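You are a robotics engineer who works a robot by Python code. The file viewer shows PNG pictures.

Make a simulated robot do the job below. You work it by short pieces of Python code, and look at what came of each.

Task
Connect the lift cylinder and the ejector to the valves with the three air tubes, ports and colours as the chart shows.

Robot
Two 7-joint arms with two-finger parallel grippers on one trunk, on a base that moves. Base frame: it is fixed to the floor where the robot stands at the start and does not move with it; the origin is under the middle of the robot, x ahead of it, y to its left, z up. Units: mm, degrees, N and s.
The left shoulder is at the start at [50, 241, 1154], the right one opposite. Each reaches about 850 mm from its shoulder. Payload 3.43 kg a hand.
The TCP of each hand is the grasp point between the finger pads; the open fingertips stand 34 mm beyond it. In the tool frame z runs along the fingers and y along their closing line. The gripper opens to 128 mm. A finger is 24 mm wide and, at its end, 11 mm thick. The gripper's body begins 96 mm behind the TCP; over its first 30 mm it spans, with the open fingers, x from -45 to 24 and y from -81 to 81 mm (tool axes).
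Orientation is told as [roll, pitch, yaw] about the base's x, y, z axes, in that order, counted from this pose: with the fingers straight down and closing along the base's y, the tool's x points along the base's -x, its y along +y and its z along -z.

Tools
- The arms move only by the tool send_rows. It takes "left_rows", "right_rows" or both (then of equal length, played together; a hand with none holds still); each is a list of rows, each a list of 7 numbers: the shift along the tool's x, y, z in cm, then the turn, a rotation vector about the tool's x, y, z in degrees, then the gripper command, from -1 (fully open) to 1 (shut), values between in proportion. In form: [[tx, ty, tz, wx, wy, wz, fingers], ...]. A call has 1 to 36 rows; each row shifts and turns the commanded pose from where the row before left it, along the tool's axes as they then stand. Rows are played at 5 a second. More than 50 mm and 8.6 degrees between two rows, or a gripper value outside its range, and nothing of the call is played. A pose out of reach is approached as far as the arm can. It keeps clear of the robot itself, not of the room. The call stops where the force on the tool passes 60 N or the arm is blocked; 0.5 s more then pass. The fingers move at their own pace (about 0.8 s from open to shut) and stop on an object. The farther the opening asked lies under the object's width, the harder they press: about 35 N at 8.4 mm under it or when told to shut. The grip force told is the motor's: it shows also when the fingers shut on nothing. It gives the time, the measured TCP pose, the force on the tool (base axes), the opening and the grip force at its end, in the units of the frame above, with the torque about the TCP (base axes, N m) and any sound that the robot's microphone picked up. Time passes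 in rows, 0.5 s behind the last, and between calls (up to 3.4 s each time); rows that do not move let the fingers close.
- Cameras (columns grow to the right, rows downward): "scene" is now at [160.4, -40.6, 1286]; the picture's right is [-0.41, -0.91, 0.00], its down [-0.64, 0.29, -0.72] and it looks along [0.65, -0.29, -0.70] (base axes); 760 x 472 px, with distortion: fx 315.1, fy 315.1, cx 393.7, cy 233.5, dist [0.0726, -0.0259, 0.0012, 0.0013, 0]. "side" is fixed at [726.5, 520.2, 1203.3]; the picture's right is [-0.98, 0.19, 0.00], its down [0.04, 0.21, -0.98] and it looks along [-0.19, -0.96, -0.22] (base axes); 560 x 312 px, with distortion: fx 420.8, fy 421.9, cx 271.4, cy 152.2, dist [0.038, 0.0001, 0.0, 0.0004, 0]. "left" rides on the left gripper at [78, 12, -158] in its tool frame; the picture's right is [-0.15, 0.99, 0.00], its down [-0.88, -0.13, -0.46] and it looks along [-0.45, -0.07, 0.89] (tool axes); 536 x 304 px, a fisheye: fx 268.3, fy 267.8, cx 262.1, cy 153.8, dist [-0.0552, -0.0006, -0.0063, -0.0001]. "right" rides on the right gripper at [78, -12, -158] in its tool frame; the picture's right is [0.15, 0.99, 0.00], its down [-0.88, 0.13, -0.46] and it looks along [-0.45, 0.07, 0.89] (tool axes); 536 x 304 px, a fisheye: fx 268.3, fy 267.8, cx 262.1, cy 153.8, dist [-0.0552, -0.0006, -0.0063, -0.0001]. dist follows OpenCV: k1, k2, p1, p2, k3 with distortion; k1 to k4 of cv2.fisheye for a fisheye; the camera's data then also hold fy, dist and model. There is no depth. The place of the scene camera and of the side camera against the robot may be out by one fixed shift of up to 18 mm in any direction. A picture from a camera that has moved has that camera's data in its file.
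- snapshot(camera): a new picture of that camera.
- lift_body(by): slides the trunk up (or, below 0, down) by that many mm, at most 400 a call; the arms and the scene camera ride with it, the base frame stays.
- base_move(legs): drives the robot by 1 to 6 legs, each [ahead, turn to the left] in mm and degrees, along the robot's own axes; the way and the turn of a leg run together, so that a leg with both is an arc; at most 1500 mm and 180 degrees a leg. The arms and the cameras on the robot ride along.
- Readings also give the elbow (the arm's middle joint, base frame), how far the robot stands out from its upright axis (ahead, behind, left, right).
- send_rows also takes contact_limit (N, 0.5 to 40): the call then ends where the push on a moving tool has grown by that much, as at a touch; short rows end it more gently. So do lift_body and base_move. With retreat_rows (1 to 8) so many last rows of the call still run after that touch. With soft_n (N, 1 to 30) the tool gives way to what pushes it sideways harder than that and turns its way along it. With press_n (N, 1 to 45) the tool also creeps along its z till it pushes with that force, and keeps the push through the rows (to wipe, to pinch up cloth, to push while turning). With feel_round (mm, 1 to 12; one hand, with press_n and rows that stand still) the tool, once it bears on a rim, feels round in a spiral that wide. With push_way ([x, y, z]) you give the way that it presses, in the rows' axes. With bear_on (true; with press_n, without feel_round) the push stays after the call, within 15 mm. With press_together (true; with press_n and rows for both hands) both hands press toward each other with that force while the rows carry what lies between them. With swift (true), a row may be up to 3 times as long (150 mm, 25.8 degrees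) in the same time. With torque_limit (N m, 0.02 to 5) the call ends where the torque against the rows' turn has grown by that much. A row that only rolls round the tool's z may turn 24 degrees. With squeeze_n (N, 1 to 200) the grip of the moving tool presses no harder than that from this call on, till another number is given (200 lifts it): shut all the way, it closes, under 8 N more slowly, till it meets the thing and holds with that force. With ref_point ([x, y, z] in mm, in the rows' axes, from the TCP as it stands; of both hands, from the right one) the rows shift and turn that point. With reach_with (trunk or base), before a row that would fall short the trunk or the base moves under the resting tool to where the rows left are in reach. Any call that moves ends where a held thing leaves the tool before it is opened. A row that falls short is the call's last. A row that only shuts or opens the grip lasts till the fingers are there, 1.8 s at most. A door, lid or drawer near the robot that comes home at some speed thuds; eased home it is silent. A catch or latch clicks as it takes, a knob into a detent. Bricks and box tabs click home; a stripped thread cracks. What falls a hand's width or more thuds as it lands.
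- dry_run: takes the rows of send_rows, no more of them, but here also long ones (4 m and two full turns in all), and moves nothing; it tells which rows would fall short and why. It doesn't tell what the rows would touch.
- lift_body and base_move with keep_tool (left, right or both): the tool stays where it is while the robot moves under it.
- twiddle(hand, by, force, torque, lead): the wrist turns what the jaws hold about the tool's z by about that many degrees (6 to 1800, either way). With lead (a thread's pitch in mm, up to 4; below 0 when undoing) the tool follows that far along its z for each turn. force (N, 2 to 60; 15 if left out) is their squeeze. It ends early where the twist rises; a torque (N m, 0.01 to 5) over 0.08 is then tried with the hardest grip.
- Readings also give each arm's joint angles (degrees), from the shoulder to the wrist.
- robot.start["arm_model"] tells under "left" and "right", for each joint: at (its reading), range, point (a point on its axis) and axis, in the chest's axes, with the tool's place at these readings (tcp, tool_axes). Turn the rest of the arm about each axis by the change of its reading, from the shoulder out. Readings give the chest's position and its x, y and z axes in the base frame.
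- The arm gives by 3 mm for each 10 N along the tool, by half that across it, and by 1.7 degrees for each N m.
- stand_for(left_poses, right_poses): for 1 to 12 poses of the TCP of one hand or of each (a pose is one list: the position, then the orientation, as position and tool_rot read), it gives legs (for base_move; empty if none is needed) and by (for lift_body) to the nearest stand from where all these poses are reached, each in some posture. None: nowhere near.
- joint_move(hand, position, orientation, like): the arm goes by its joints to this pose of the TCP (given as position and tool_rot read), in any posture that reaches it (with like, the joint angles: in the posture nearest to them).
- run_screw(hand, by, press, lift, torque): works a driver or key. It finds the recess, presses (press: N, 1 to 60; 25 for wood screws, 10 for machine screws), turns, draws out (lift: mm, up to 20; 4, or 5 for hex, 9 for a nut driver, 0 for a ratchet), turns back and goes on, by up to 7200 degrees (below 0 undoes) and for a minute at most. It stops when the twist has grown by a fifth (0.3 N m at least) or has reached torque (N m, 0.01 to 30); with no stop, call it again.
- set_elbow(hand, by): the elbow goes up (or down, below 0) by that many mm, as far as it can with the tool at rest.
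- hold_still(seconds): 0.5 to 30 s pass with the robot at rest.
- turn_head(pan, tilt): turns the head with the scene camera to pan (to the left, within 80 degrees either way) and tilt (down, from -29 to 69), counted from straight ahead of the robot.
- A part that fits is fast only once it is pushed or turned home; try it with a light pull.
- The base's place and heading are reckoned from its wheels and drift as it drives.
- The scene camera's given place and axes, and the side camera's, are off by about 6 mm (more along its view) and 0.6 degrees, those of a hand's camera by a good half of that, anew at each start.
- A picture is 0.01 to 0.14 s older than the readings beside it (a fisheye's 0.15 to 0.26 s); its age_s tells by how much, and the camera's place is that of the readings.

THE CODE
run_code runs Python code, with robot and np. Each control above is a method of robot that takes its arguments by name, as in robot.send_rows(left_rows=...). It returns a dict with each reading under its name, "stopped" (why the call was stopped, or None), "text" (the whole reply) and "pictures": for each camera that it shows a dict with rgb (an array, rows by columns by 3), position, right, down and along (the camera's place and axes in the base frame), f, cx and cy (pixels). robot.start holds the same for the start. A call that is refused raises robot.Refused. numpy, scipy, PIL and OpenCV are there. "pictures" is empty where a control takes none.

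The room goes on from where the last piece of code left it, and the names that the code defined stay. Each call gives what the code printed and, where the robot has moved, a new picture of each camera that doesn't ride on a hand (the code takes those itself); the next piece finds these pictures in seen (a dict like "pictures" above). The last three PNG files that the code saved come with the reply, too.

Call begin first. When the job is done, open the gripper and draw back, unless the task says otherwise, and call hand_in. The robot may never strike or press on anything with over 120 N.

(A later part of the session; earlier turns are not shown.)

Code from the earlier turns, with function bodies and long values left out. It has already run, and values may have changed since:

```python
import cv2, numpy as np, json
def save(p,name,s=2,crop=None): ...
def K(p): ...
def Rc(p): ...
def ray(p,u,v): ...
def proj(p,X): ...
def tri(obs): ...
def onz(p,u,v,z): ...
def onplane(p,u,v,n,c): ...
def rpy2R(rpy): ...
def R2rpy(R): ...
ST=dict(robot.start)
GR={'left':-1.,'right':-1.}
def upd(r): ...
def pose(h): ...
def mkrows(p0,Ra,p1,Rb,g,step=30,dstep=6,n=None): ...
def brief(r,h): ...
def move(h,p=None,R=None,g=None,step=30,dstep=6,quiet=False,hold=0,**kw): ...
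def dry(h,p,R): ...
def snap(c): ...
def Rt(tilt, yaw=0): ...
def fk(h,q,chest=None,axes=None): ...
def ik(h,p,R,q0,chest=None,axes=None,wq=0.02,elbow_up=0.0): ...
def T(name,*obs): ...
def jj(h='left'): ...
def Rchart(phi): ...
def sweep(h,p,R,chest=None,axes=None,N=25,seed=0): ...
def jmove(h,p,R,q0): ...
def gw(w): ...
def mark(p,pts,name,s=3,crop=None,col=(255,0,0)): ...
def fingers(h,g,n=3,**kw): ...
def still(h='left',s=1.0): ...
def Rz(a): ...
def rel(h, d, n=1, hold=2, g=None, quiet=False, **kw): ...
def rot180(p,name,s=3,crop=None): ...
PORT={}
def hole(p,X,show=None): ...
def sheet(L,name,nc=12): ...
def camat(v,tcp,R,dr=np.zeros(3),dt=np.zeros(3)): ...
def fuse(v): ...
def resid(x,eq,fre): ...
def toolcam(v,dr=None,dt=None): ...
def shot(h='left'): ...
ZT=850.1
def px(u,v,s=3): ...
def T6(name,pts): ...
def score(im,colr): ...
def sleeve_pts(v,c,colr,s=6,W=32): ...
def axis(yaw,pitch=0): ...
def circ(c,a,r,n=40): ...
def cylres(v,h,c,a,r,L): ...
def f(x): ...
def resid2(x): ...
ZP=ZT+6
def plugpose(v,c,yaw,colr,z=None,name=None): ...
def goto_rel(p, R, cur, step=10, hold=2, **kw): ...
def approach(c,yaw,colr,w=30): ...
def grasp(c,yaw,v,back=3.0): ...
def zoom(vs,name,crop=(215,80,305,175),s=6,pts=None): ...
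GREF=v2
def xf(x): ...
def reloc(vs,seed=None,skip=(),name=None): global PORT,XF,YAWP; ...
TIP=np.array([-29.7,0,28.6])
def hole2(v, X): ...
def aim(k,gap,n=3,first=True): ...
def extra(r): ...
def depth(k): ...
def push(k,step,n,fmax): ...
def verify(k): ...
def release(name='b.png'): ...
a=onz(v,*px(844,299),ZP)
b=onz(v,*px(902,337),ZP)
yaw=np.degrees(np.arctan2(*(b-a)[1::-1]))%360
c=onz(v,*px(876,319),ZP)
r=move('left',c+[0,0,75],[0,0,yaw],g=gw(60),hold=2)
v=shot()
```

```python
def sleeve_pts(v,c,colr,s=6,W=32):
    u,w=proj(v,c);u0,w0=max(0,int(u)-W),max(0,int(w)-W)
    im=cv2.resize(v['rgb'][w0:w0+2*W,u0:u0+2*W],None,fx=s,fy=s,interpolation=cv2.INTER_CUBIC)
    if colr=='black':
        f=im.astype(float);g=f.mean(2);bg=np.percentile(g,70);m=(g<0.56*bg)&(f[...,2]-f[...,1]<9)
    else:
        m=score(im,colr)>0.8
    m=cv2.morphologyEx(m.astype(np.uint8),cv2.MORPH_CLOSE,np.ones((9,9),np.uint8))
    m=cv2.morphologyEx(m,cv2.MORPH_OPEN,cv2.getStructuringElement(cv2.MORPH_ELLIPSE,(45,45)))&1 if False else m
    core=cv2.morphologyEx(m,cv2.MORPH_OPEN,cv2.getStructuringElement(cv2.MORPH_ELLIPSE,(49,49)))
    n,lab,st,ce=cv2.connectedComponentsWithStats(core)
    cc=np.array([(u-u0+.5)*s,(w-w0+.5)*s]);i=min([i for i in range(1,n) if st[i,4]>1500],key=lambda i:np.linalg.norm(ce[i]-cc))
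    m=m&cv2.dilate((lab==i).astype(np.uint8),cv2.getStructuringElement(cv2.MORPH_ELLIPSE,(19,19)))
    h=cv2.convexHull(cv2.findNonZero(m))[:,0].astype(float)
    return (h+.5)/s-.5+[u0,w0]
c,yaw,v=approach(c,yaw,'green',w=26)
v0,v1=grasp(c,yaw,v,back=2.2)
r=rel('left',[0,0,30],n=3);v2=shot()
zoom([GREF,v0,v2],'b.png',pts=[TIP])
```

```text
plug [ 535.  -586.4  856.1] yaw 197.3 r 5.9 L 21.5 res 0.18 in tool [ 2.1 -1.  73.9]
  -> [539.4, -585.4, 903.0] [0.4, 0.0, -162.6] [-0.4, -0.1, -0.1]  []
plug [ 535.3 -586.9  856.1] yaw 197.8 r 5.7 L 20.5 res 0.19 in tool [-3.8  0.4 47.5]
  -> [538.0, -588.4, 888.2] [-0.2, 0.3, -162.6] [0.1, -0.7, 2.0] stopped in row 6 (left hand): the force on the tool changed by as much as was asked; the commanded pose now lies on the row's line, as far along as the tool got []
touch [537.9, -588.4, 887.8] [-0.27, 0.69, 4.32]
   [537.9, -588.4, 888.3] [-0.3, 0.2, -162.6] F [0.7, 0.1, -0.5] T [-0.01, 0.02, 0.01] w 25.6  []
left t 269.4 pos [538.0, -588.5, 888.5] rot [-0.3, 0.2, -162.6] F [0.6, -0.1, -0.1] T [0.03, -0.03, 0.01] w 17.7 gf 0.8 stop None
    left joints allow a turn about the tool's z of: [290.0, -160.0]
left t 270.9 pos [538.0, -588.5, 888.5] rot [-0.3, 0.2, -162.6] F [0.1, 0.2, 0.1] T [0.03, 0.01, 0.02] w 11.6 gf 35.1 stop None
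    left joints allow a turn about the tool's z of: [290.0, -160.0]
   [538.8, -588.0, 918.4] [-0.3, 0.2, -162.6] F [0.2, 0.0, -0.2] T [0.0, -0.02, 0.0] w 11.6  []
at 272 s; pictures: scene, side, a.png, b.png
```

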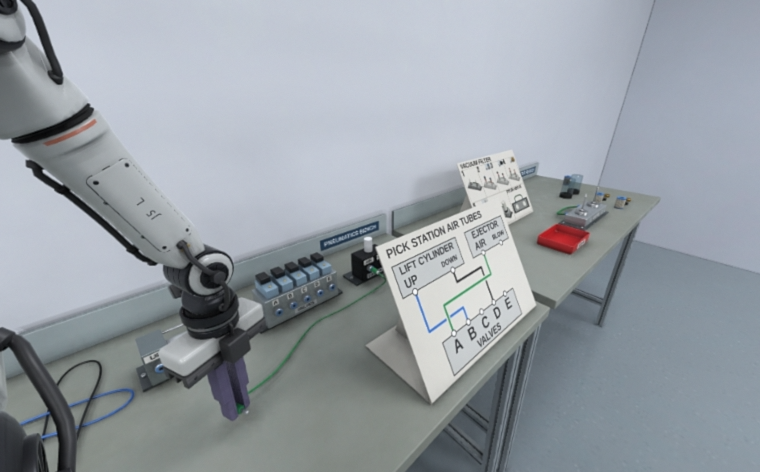

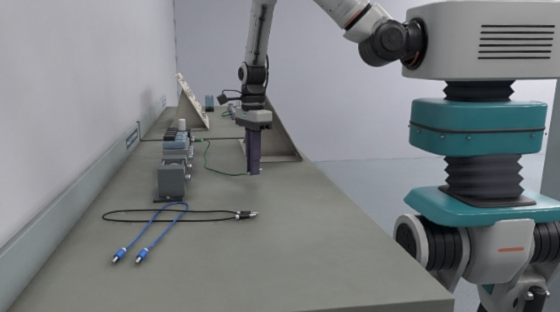

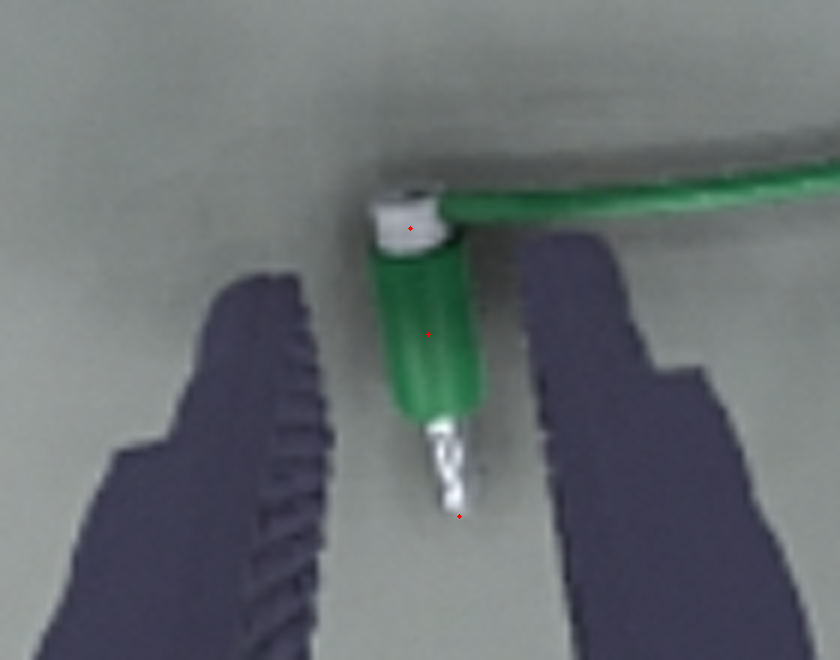

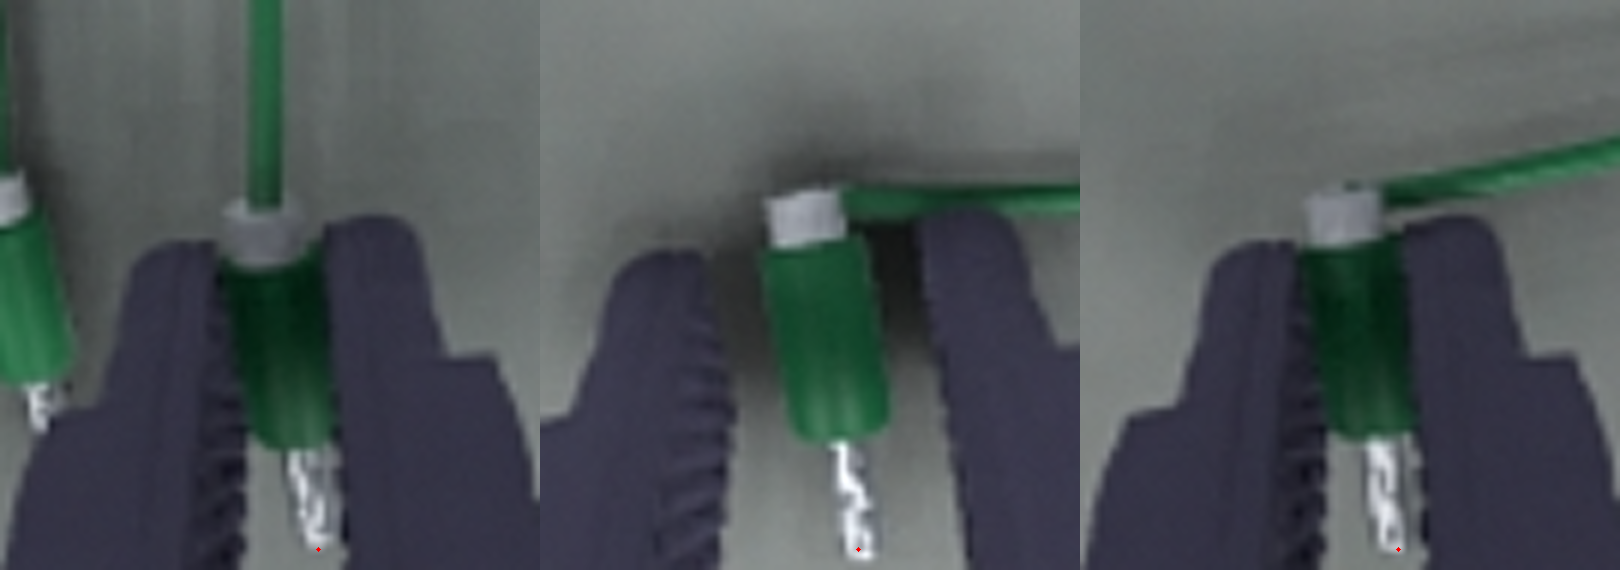

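```python
r=move('left',[545,-585,915],[0,0,112],step=10,quiet=True)
r=move('left',[545,-578,893],[0,0,112],step=5,quiet=True,contact_limit=3,hold=1)
for i in range(8):
    r=rel('left',[0,0,-0.8],hold=3,quiet=True)
    if r['left_mean force'][2]>0.8: break
print(r['left_position'],r['left_mean force'])
fingers('left',gw(26),3)
r=rel('left',[0,0,20],n=3)
v=shot();save(v,'a.png',8,(190,60,330,170))
```

```text
[544.3, -578.6, 887.9] [-0.15, 0.27, 0.14]
left t 285.1 pos [543.9, -578.4, 887.9] rot [0.1, -0.3, 112.2] F [0.3, -0.2, -0.6] T [0.0, 0.02, -0.02] w 26.5 gf 0.0 stop None
    left joints allow a turn about the tool's z of: [200.0, -250.0]
   [543.3, -579.3, 907.4] [0.1, -0.3, 112.2] F [0.4, -0.4, 1.0] T [-0.03, -0.02, 0.03] w 26.5  []
at 286 s; pictures: scene, side, a.png
```

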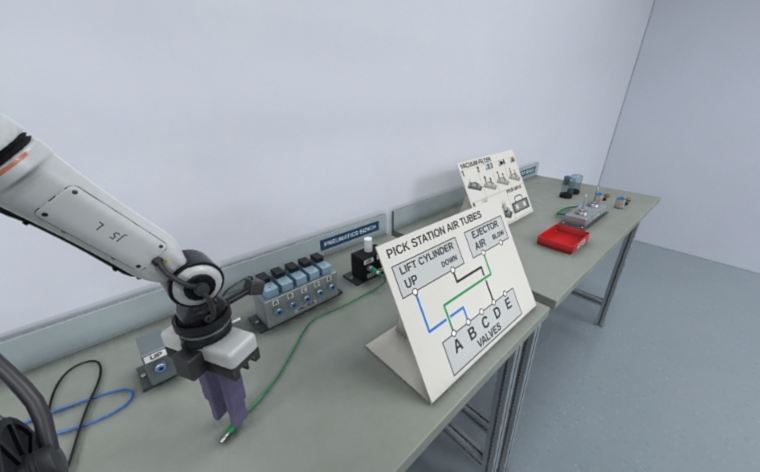

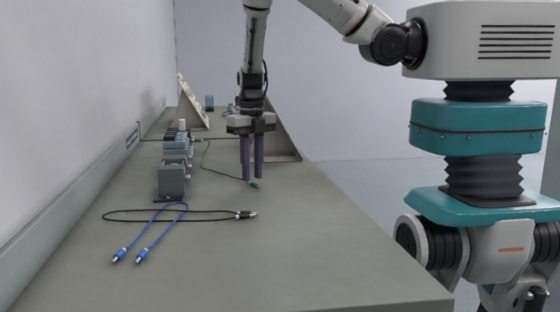

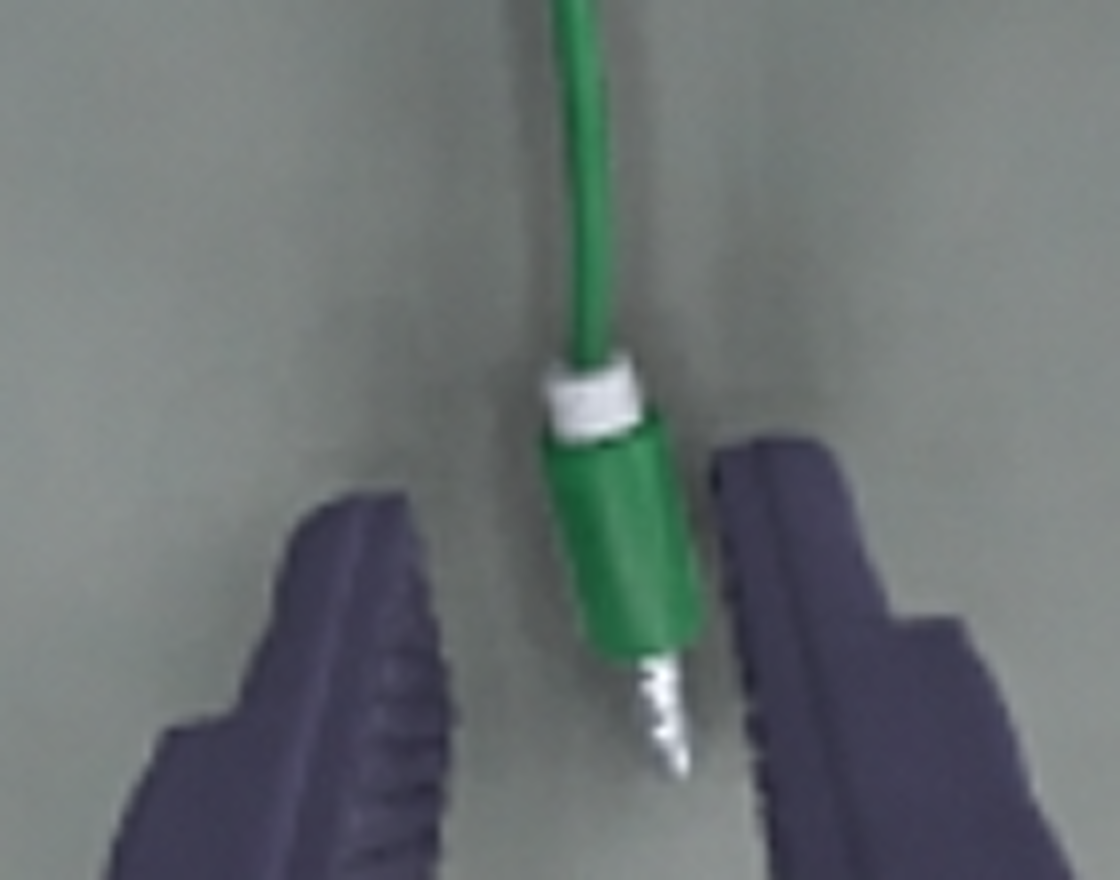

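```python
c=onz(v,190+622/8,60+535/8,ZP)
c,yaw,v=approach(c,117,'green',w=30)
v0,v1=grasp(c,yaw,v,back=3.0)
r=rel('left',[0,0,30],n=3);v2=shot()
zoom([GREF,v0,v2],'b.png',pts=[TIP])
```

```text
plug [ 537.7 -577.8  856.1] yaw 115.6 r 5.9 L 21.3 res 0.21 in tool [-2.4  4.7 51.9]
  -> [540.1, -579.9, 903.2] [0.0, 0.1, 115.6] [-0.5, 0.8, -0.1]  []
plug [ 538.4 -577.6  856.1] yaw 115.3 r 6.0 L 21.2 res 0.24 in tool [-2.2  1.  47.4]
  -> [539.4, -582.6, 886.8] [0.0, 0.1, 115.6] [-0.4, -0.3, -1.0]  []
touch [539.6, -582.7, 884.5] [1.1, -0.5, 2.49]
   [540.7, -580.6, 884.3] [0.0, 0.1, 115.6] F [0.5, -0.1, 0.1] T [0.0, -0.01, 0.02] w 29.6  []
left t 295.0 pos [540.8, -580.7, 884.4] rot [0.0, 0.1, 115.6] F [0.2, 0.3, 0.3] T [0.02, -0.02, 0.01] w 17.9 gf 0.1 stop None
    left joints allow a turn about the tool's z of: [200.0, -250.0]
left t 296.2 pos [540.8, -580.7, 884.3] rot [0.0, 0.1, 115.6] F [-0.2, 0.5, -0.7] T [-0.02, -0.01, 0.02] w 11.2 gf 35.1 stop None
    left joints allow a turn about the tool's z of: [200.0, -250.0]
   [540.0, -582.4, 913.3] [0.0, 0.1, 115.6] F [-0.3, 0.5, -0.8] T [-0.02, 0.01, 0.0] w 11.2  []
at 297 s; pictures: scene, side, a.png, b.png
```

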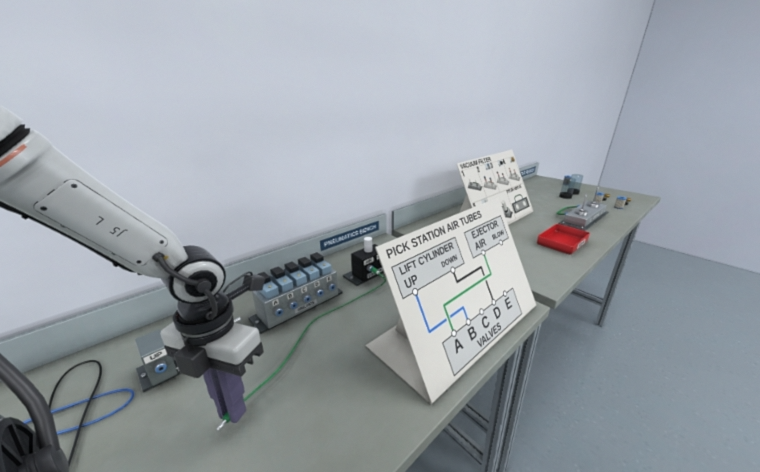

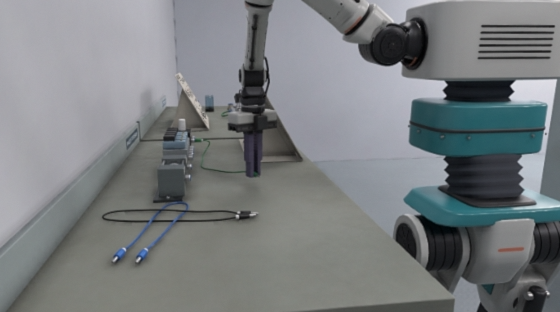

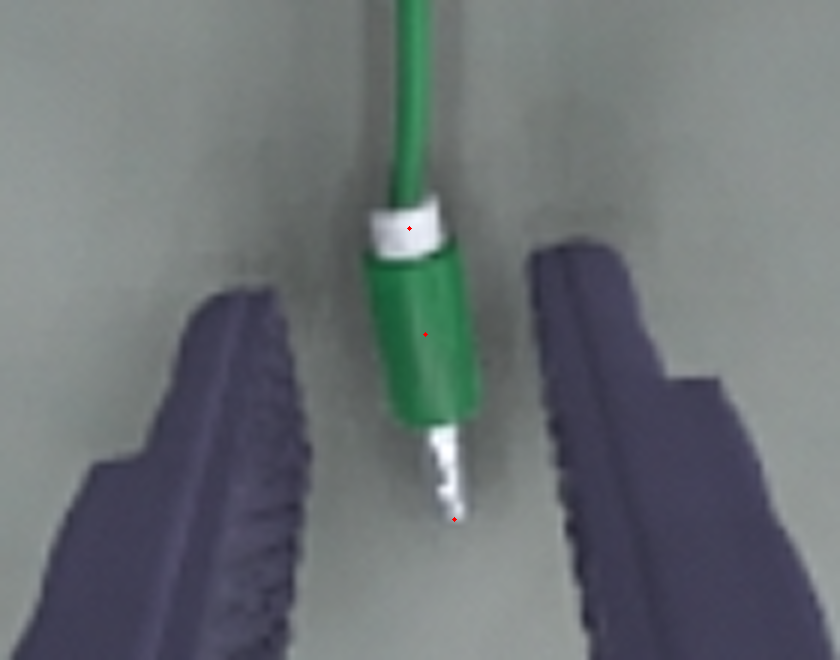

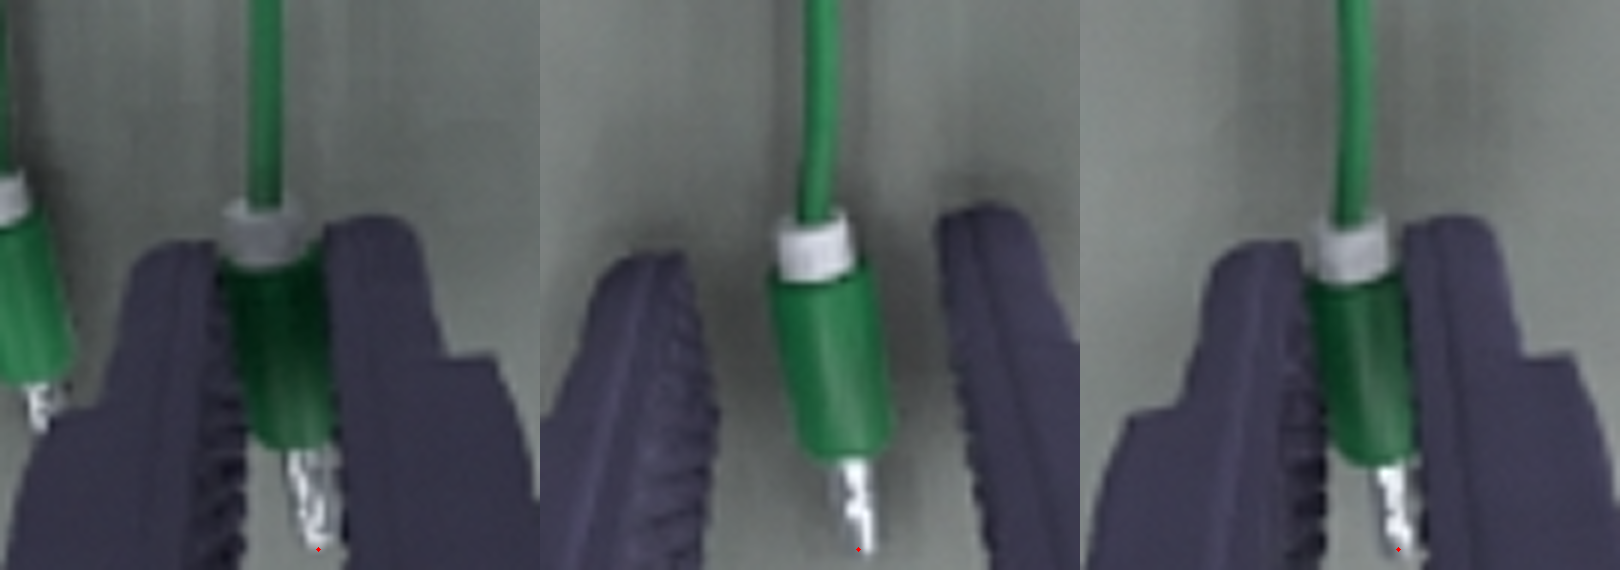

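```python
TIP=np.array([-31.2,0,28.8]);HREF=v2
r=move('left',[580,-610,940],[0,0,60],step=15,quiet=True)
r=move('left',[630,-630,945],[0,0,-3],step=15,quiet=True)
P=PORT['A']
r=move('left',[P[0]-65,P[1],935],[0,0,YAWP],step=15,hold=2);jj()
v=shot();mark(v,list(PORT.values()),'a.png',3)
```

```text
left t 304.5 pos [629.7, -741.7, 937.3] rot [-0.5, 0.0, -3.1] F [0.4, -0.3, -0.1] T [0.0, -0.01, -0.02] w 11.2 gf 34.7 stop None
    left joints allow a turn about the tool's z of: [70.0, -270.0]
   q [26.0, 86.6, -32.0, 78.7, -91.8, 83.2, -100.0] elbow [574.1, -447.2, 1205.0] chest [27.4, -344.8, 1225.9] base [26.2, -345.6, -92.7]
at 305 s; pictures: scene, side, a.png
```

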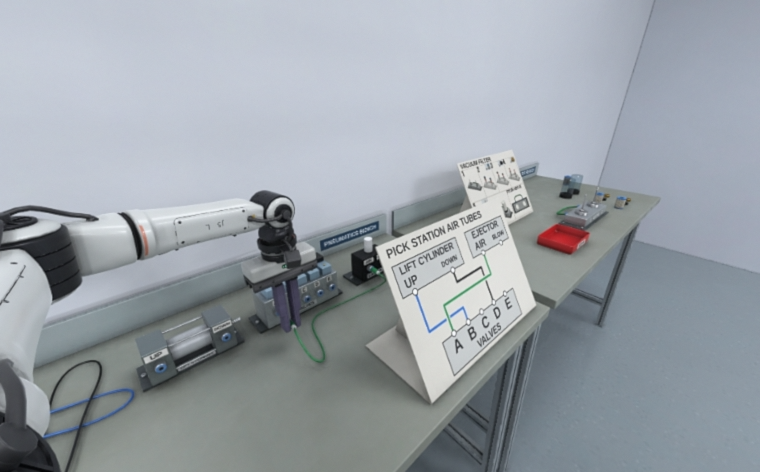

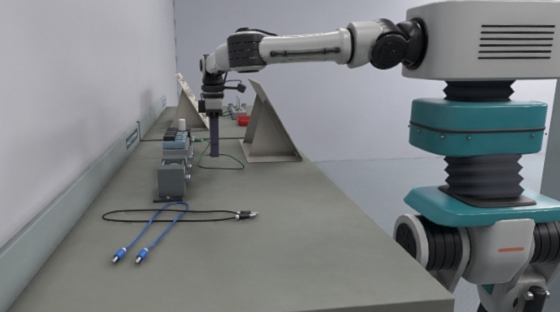

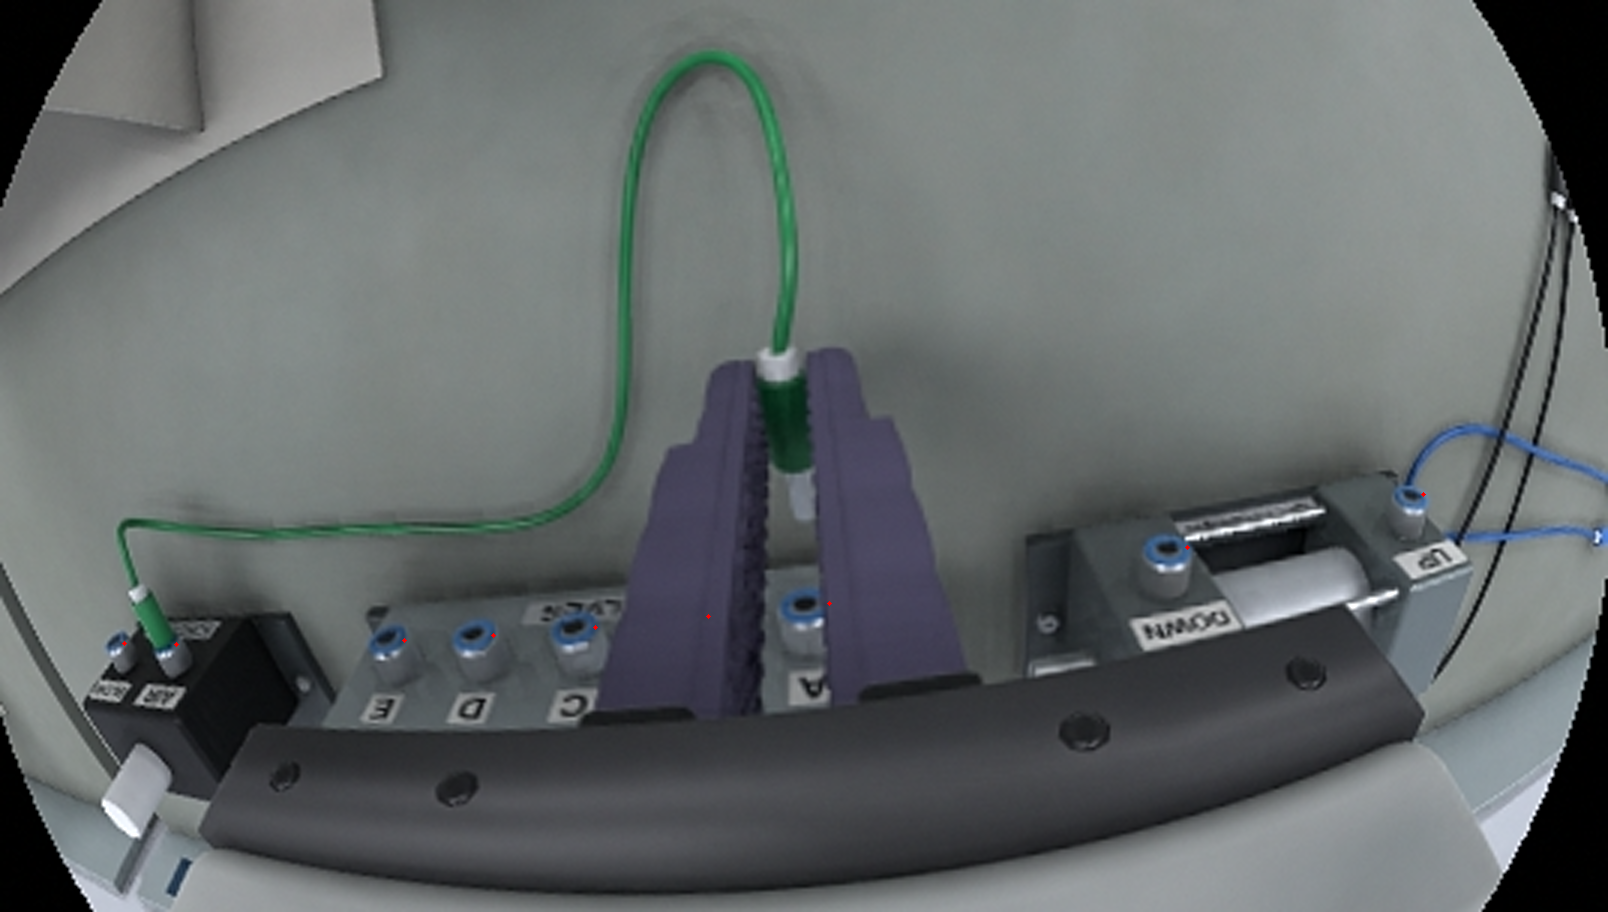

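```python
reloc([v],('D',473,635),skip=('AIR','BLOW','B'))
v=aim('A',7)
r=push('A',2.0,10,7)
```

```text
reloc [-12.2, -11.37, -0.55] yaw -3.10 [('A', [-0.2, -0.1]), ('C', [0.0, -0.1]), ('D', [0.2, -0.1]), ('E', [0.1, 0.2]), ('DOWN', [-0.1, 0.1])]
  -> [655.8, -748.5, 929.2] [-0.1, -0.3, -3.0] [0.4, -0.5, 0.8]  []
  hole [ 694.9 -750.6  899.8] pred [ 694.4 -750.4  899.9] err along/side/up 0.7 -0.2 -0.7 rpy [-0.1 -0.3 -3. ]
  hole [ 695.7 -750.8  899.8] pred [ 694.4 -750.4  899.9] err along/side/up -0.1 0.2 -0.4 rpy [-0.1 -0.3 -3.1]
  hole [ 694.3 -751.2  899.8] pred [ 694.4 -750.4  899.9] err along/side/up -0.6 0.1 0.4 rpy [-0.1 -0.3 -3.1]
  d [-4.4  1.  -1.3] F [-0.2 -0.1 -0.1] T [0.01, -0.01, -0.01] w 11.2 []
  d [-2.5 -1.2 -1.3] F [ 0.  -0.3 -0.2] T [-0.02, 0.02, 0.03] w 11.2 []
  d [ 1.7  0.4 -1.1] F [-0.1  0.   0.1] T [0.0, 0.0, -0.02] w 11.2 []
  d [ 3.  -0.2 -1.9] F [-0.2 -0.2 -0. ] T [0.01, 0.01, 0.0] w 11.2 []
  d [ 3.9  0.2 -1.6] F [-1.2  0.3  0.3] T [0.01, -0.01, 0.03] w 11.2 []
  d [ 5.8 -0.4 -0.5] F [-1.9  0.3  1.8] T [-0.01, 0.02, -0.02] w 11.2 []
  d [ 6.2 -0.2  0.3] F [-3.8  0.   2.3] T [-0.01, 0.01, -0.01] w 11.2 []
  d [ 8.3  0.5 -0.5] F [-3.5  0.5  2.4] T [-0.02, 0.02, -0.03] w 11.2 []
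  d [11.1 -1.1 -1.3] F [-3.4  1.3  1.9] T [0.03, 0.04, 0.03] w 11.2 []
  d [11.5 -0.6 -2.3] F [-5.8  0.8  2. ] T [0.02, 0.09, 0.03] w 11.2 []
at 317 s; pictures: scene, side, a.png
```

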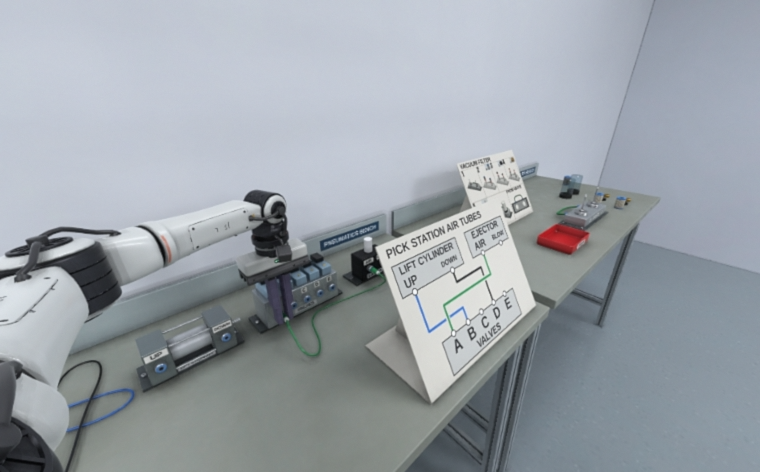

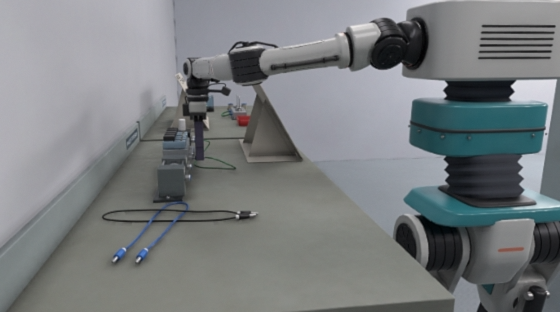

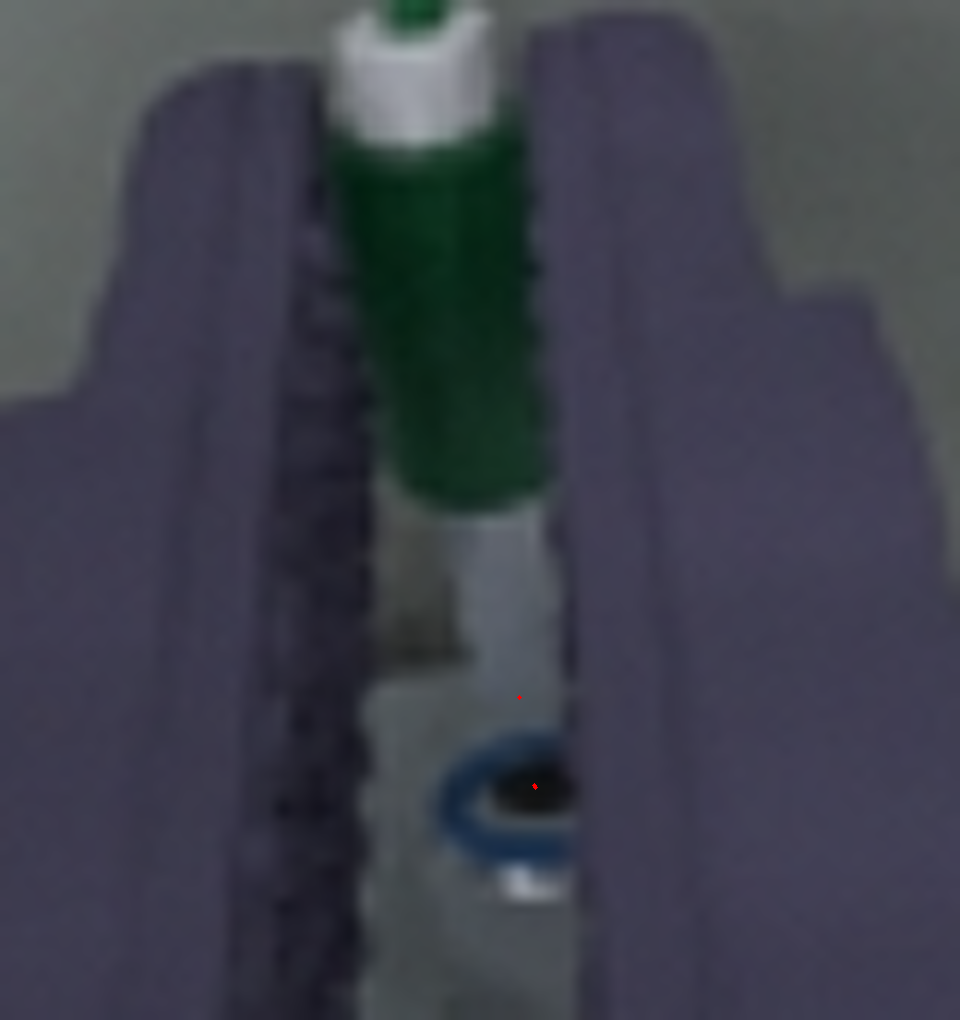

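```python
rel('left',[0,0,0.7],quiet=True)
r=push('A',1.2,14,22)
if any('snap' in l for l in extra(r)):
    verify('A');v=release()
else:
    v=shot();save(v,'a.png',12,(225,115,305,200))
```

```text
d [11.9 -0.6 -2.3] F [-7.3  1.8  0.7] T [0.08, 0.15, 0.05] w 11.2 []
  d [11.7 -0.3 -0.6] F [-8.5  2.4  1.2] T [0.08, 0.22, 0.07] w 11.2 []
  d [11.7 -0.4 -0.7] F [-9.3  1.8  0.8] T [0.07, 0.24, 0.05] w 11.2 []
  d [12.7 -0.2 -0.2] F [-10.5   2.9   3.2] T [0.1, 0.19, 0.05] w 11.2 []
  d [13.2 -0.2 -0.1] F [-12.5   3.8   3.4] T [0.13, 0.25, 0.09] w 11.2 []
  d [15.2  0.3 -0.8] F [-10.1   2.2   0.9] T [0.07, 0.29, 0.04] w 11.2 []
  d [16.3 -0.8 -0.7] F [-10.3   2.4   0.7] T [0.1, 0.29, 0.02] w 11.2 ['heard: snap']
  d [16.7 -0.7 -0.6] F [-11.6   2.8   0.4] T [0.1, 0.3, 0.08] w 11.2 []
  d [16.7 -0.7 -0.7] F [-12.5   2.9   1.2] T [0.08, 0.33, 0.07] w 11.2 []
  d [16.6 -0.8 -0.1] F [-14.9   3.5   1.1] T [0.13, 0.33, 0.09] w 11.2 []
  d [16.6 -0.8 -0.2] F [-17.9   3.5   1.7] T [0.11, 0.42, 0.08] w 11.2 []
 pull
  d [16.6 -0.8 -0.1] Fa -13.4 []
  d [16.7 -0.8 -0.1] Fa -9.5 []
  d [16.7 -0.8  0. ] Fa -5.5 []
  d [16.7 -0.7  0.1] Fa -1.8 []
  d [16.7 -0.7  0.1] Fa -2.0 []
  d [16.7 -0.8  0. ] Fa 1.1 []
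  d [17.4 -1.  -0.7] Fa 3.1 []
  d [17.4 -1.  -0.6] Fa 5.3 []
  d [17.4 -0.9 -0.7] Fa 5.8 []
  d [17.4 -1.1 -0.6] Fa 8.1 []
  rest [17.3 -1.1 -0.6] [-0.32, 2.75, -0.13]
left t 340.1 pos [681.7, -751.0, 928.5] rot [0.1, 0.0, -3.2] F [-0.4, -0.6, -0.5] T [0.0, 0.02, 0.04] w 20.4 gf 0.0 stop None
    left joints allow a turn about the tool's z of: [60.0, -280.0]
   [683.3, -750.7, 953.3] [0.1, -0.2, -3.0] F [-0.3, 0.2, -0.6] T [-0.03, 0.0, 0.0] w 20.4  []
   [666.6, -749.8, 973.3] [0.1, -0.2, -3.0] F [0.5, 0.6, 1.4] T [-0.01, -0.01, 0.01] w 60.3  []
at 342 s; pictures: scene, side, b.png
```

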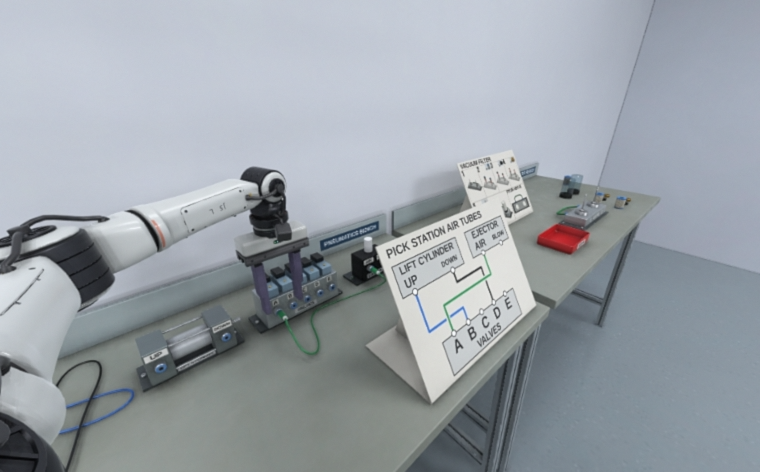

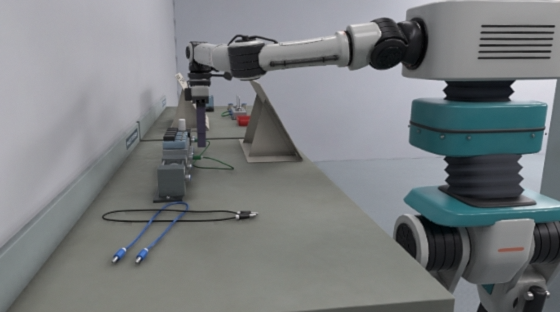

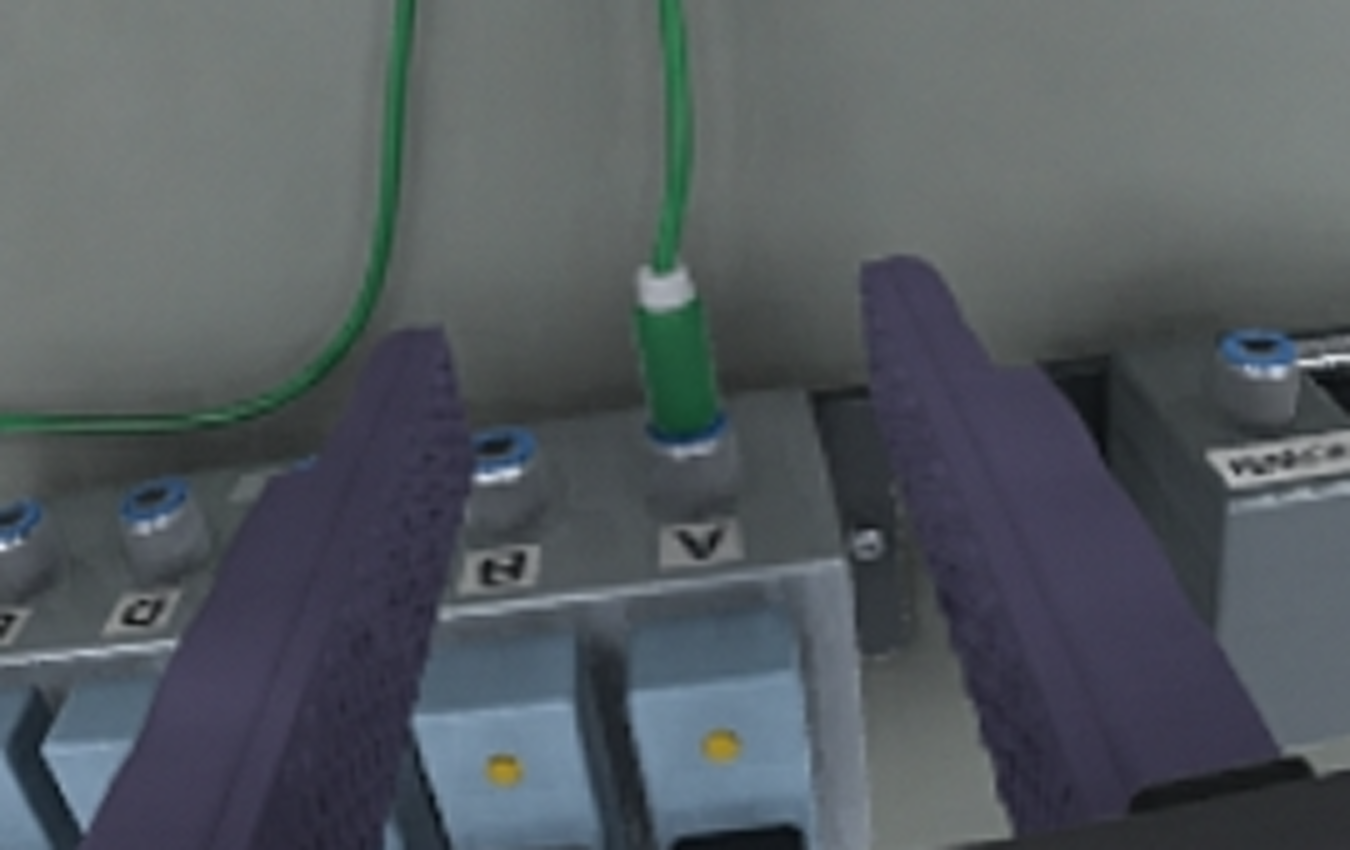

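```python
r=move('left',[610,-650,1040],[0,0,60],quiet=True)
r=move('left',[590,-580,1030],[0,0,120],quiet=True);jj()
r=upd(robot.base_move(legs=[[-215,0]]));brief(r,'left');jj()
r=move('left',[620,-365,960],[0,0,190],g=gw(128),hold=2);jj()
v=shot();save(v,'a.png',3);save(v,'b.png',8,(190,40,330,170))
```

```text
q [32.3, 131.9, -59.1, 112.3, -61.3, 62.8, 16.2] elbow [511.7, -322.1, 1395.1] chest [27.5, -344.4, 1226.5] base [26.2, -345.6, -92.7]
left t 349.1 pos [601.9, -366.5, 1031.6] rot [0.4, -0.1, 120.0] F [-0.5, 1.1, 0.0] T [-0.08, -0.03, 0.04] w 60.3 gf 0.0 stop None
   q [32.5, 132.0, -59.2, 112.4, -61.2, 62.8, 16.0] elbow [525.3, -108.8, 1394.2] chest [37.3, -130.5, 1226.6] base [38.7, -133.6, -92.5]
left t 352.0 pos [619.4, -367.3, 958.8] rot [-0.3, 0.1, -170.1] F [-0.7, 0.8, -0.5] T [-0.01, 0.01, -0.01] w 127.7 gf 0.0 stop None
    left joints allow a turn about the tool's z of: [260.0, -150.0]
   q [14.6, 128.6, -61.9, 109.3, -56.4, 44.4, 80.7] elbow [532.5, -167.8, 1402.9] chest [36.9, -132.4, 1226.7] base [38.7, -133.4, -92.5]
at 352 s; pictures: scene, side, a.png, b.png
```

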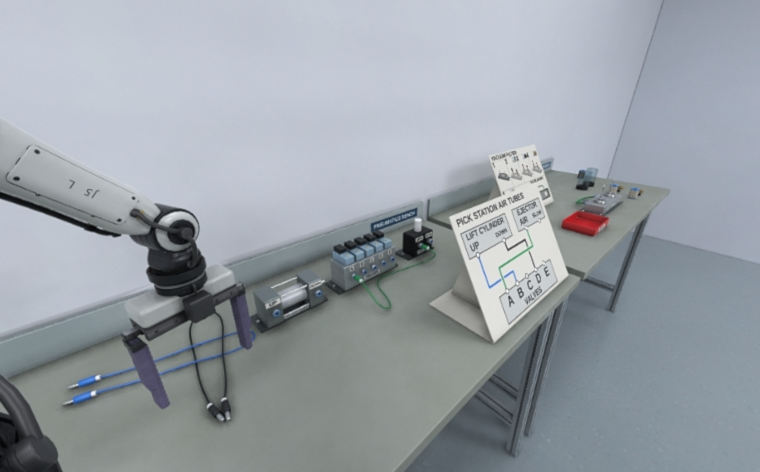

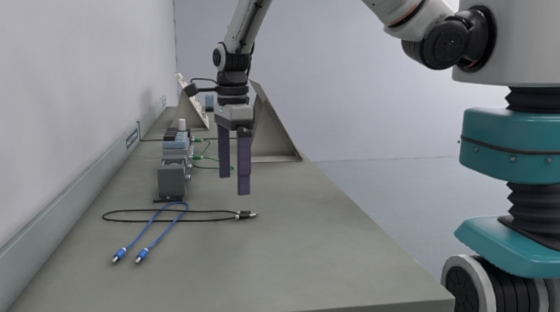

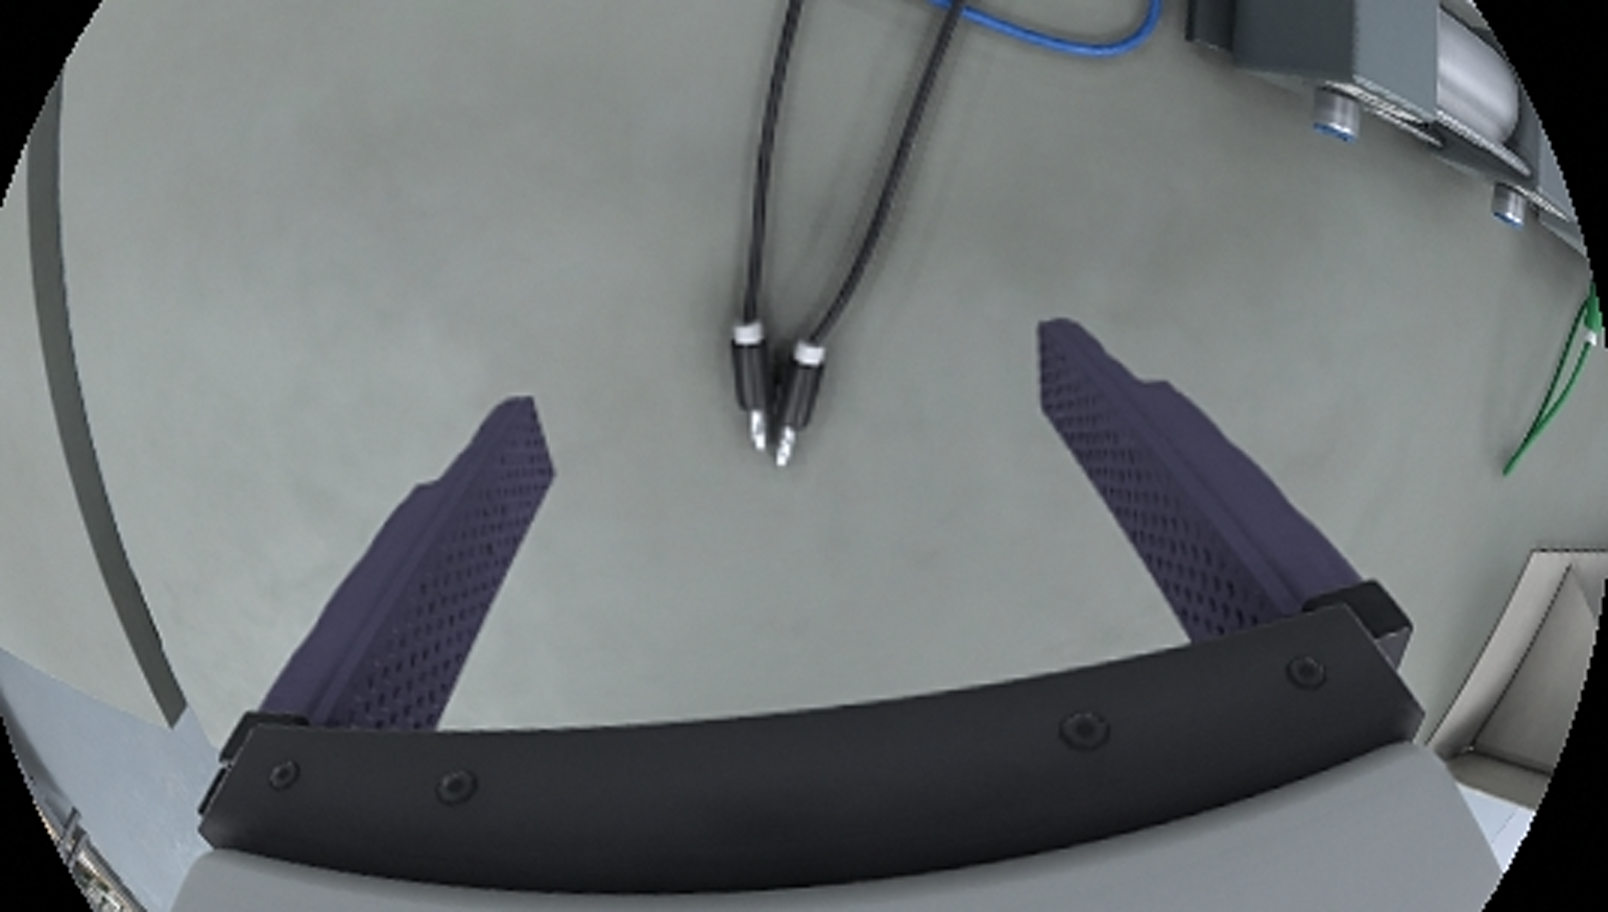

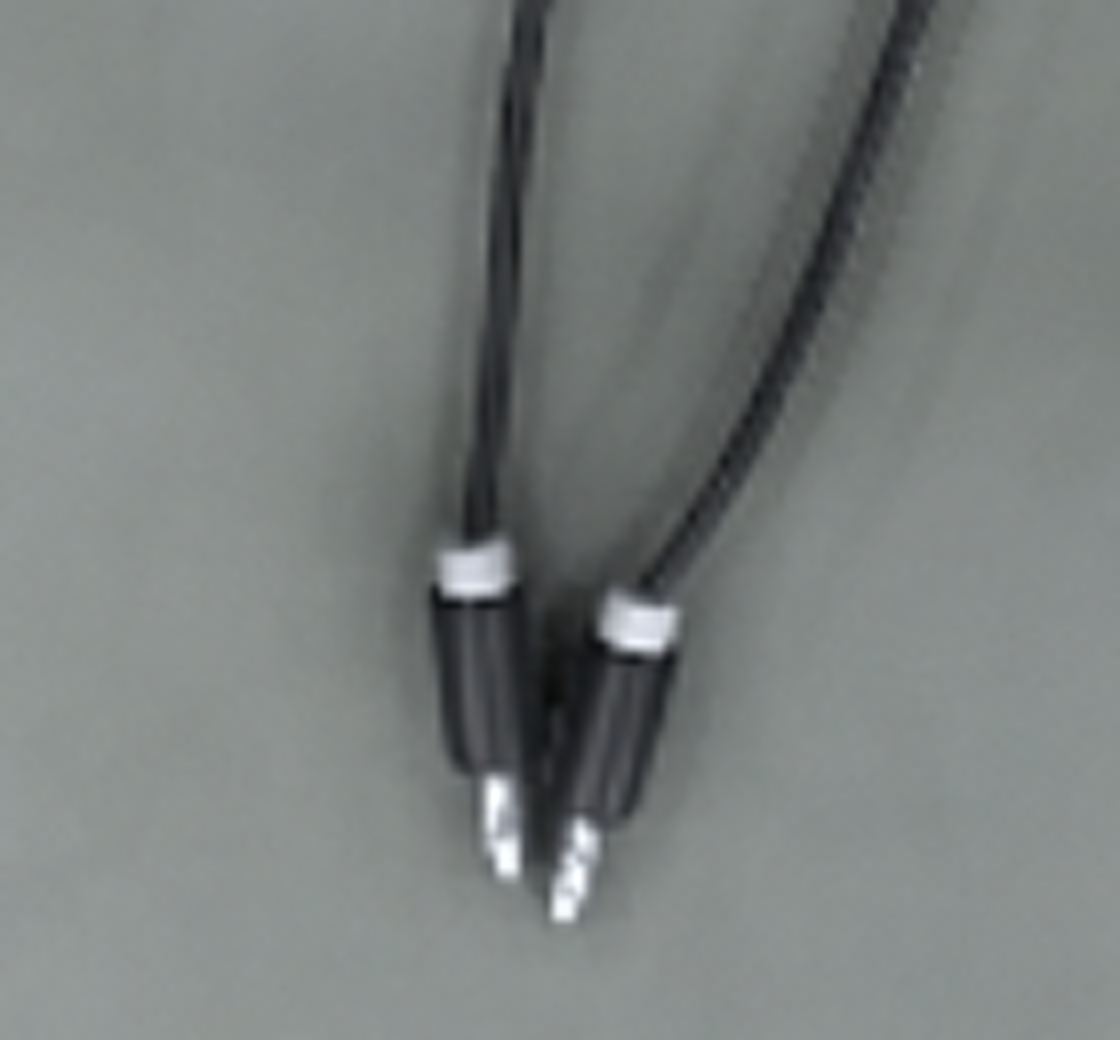

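```python
def p8(u,w,o=(190,40),s=8): return ((u+.5)/s-.5+o[0],(w+.5)/s-.5+o[1])
cL=onz(v,*p8(476,567),ZP);tL=onz(v,*p8(508,880),ZP);cR=onz(v,*p8(640,620),ZP);tR=onz(v,*p8(563,922),ZP)
tubeL=[onz(v,*p8(*q),ZT+3.5) for q in [(483,500),(495,380),(505,250)]];tubeR=[onz(v,*p8(*q),ZT+3.5) for q in [(680,550),(760,420),(830,250)]]
print(cL,tL,cR,tR);print(tubeL,tubeR)
d=tubeL[0]-tubeL[2];yw=np.degrees(np.arctan2(d[1],d[0]))%360;print(yw)
t=tubeL[1].copy();t[2]=ZT+34+14
GR['left']=gw(11)
goto_rel(t,rpy2R([0,0,yw]),v,step=15,hold=5)
v=shot();mark(v,tubeL+tubeR,'a.png',8,(190,60,330,190))
```

```text
[ 614.4 -353.8  856.1] [ 571.1 -358.2  856.1] [ 607.8 -374.4  856.1] [ 565.  -365.6  856.1]
[array([ 622.4, -354.5,  853.6]), array([ 637.8, -355.9,  853.6]), array([ 654.2, -356.9,  853.6])] [array([ 616.4, -379.2,  853.6]), array([ 633.6, -388.4,  853.6]), array([ 655.5, -395.9,  853.6])]
175.80503354531078
  -> [638.3, -356.0, 897.6] [0.2, -0.3, 175.8] [0.5, -0.5, 0.2]  []
at 354 s; pictures: scene, side, a.png
```

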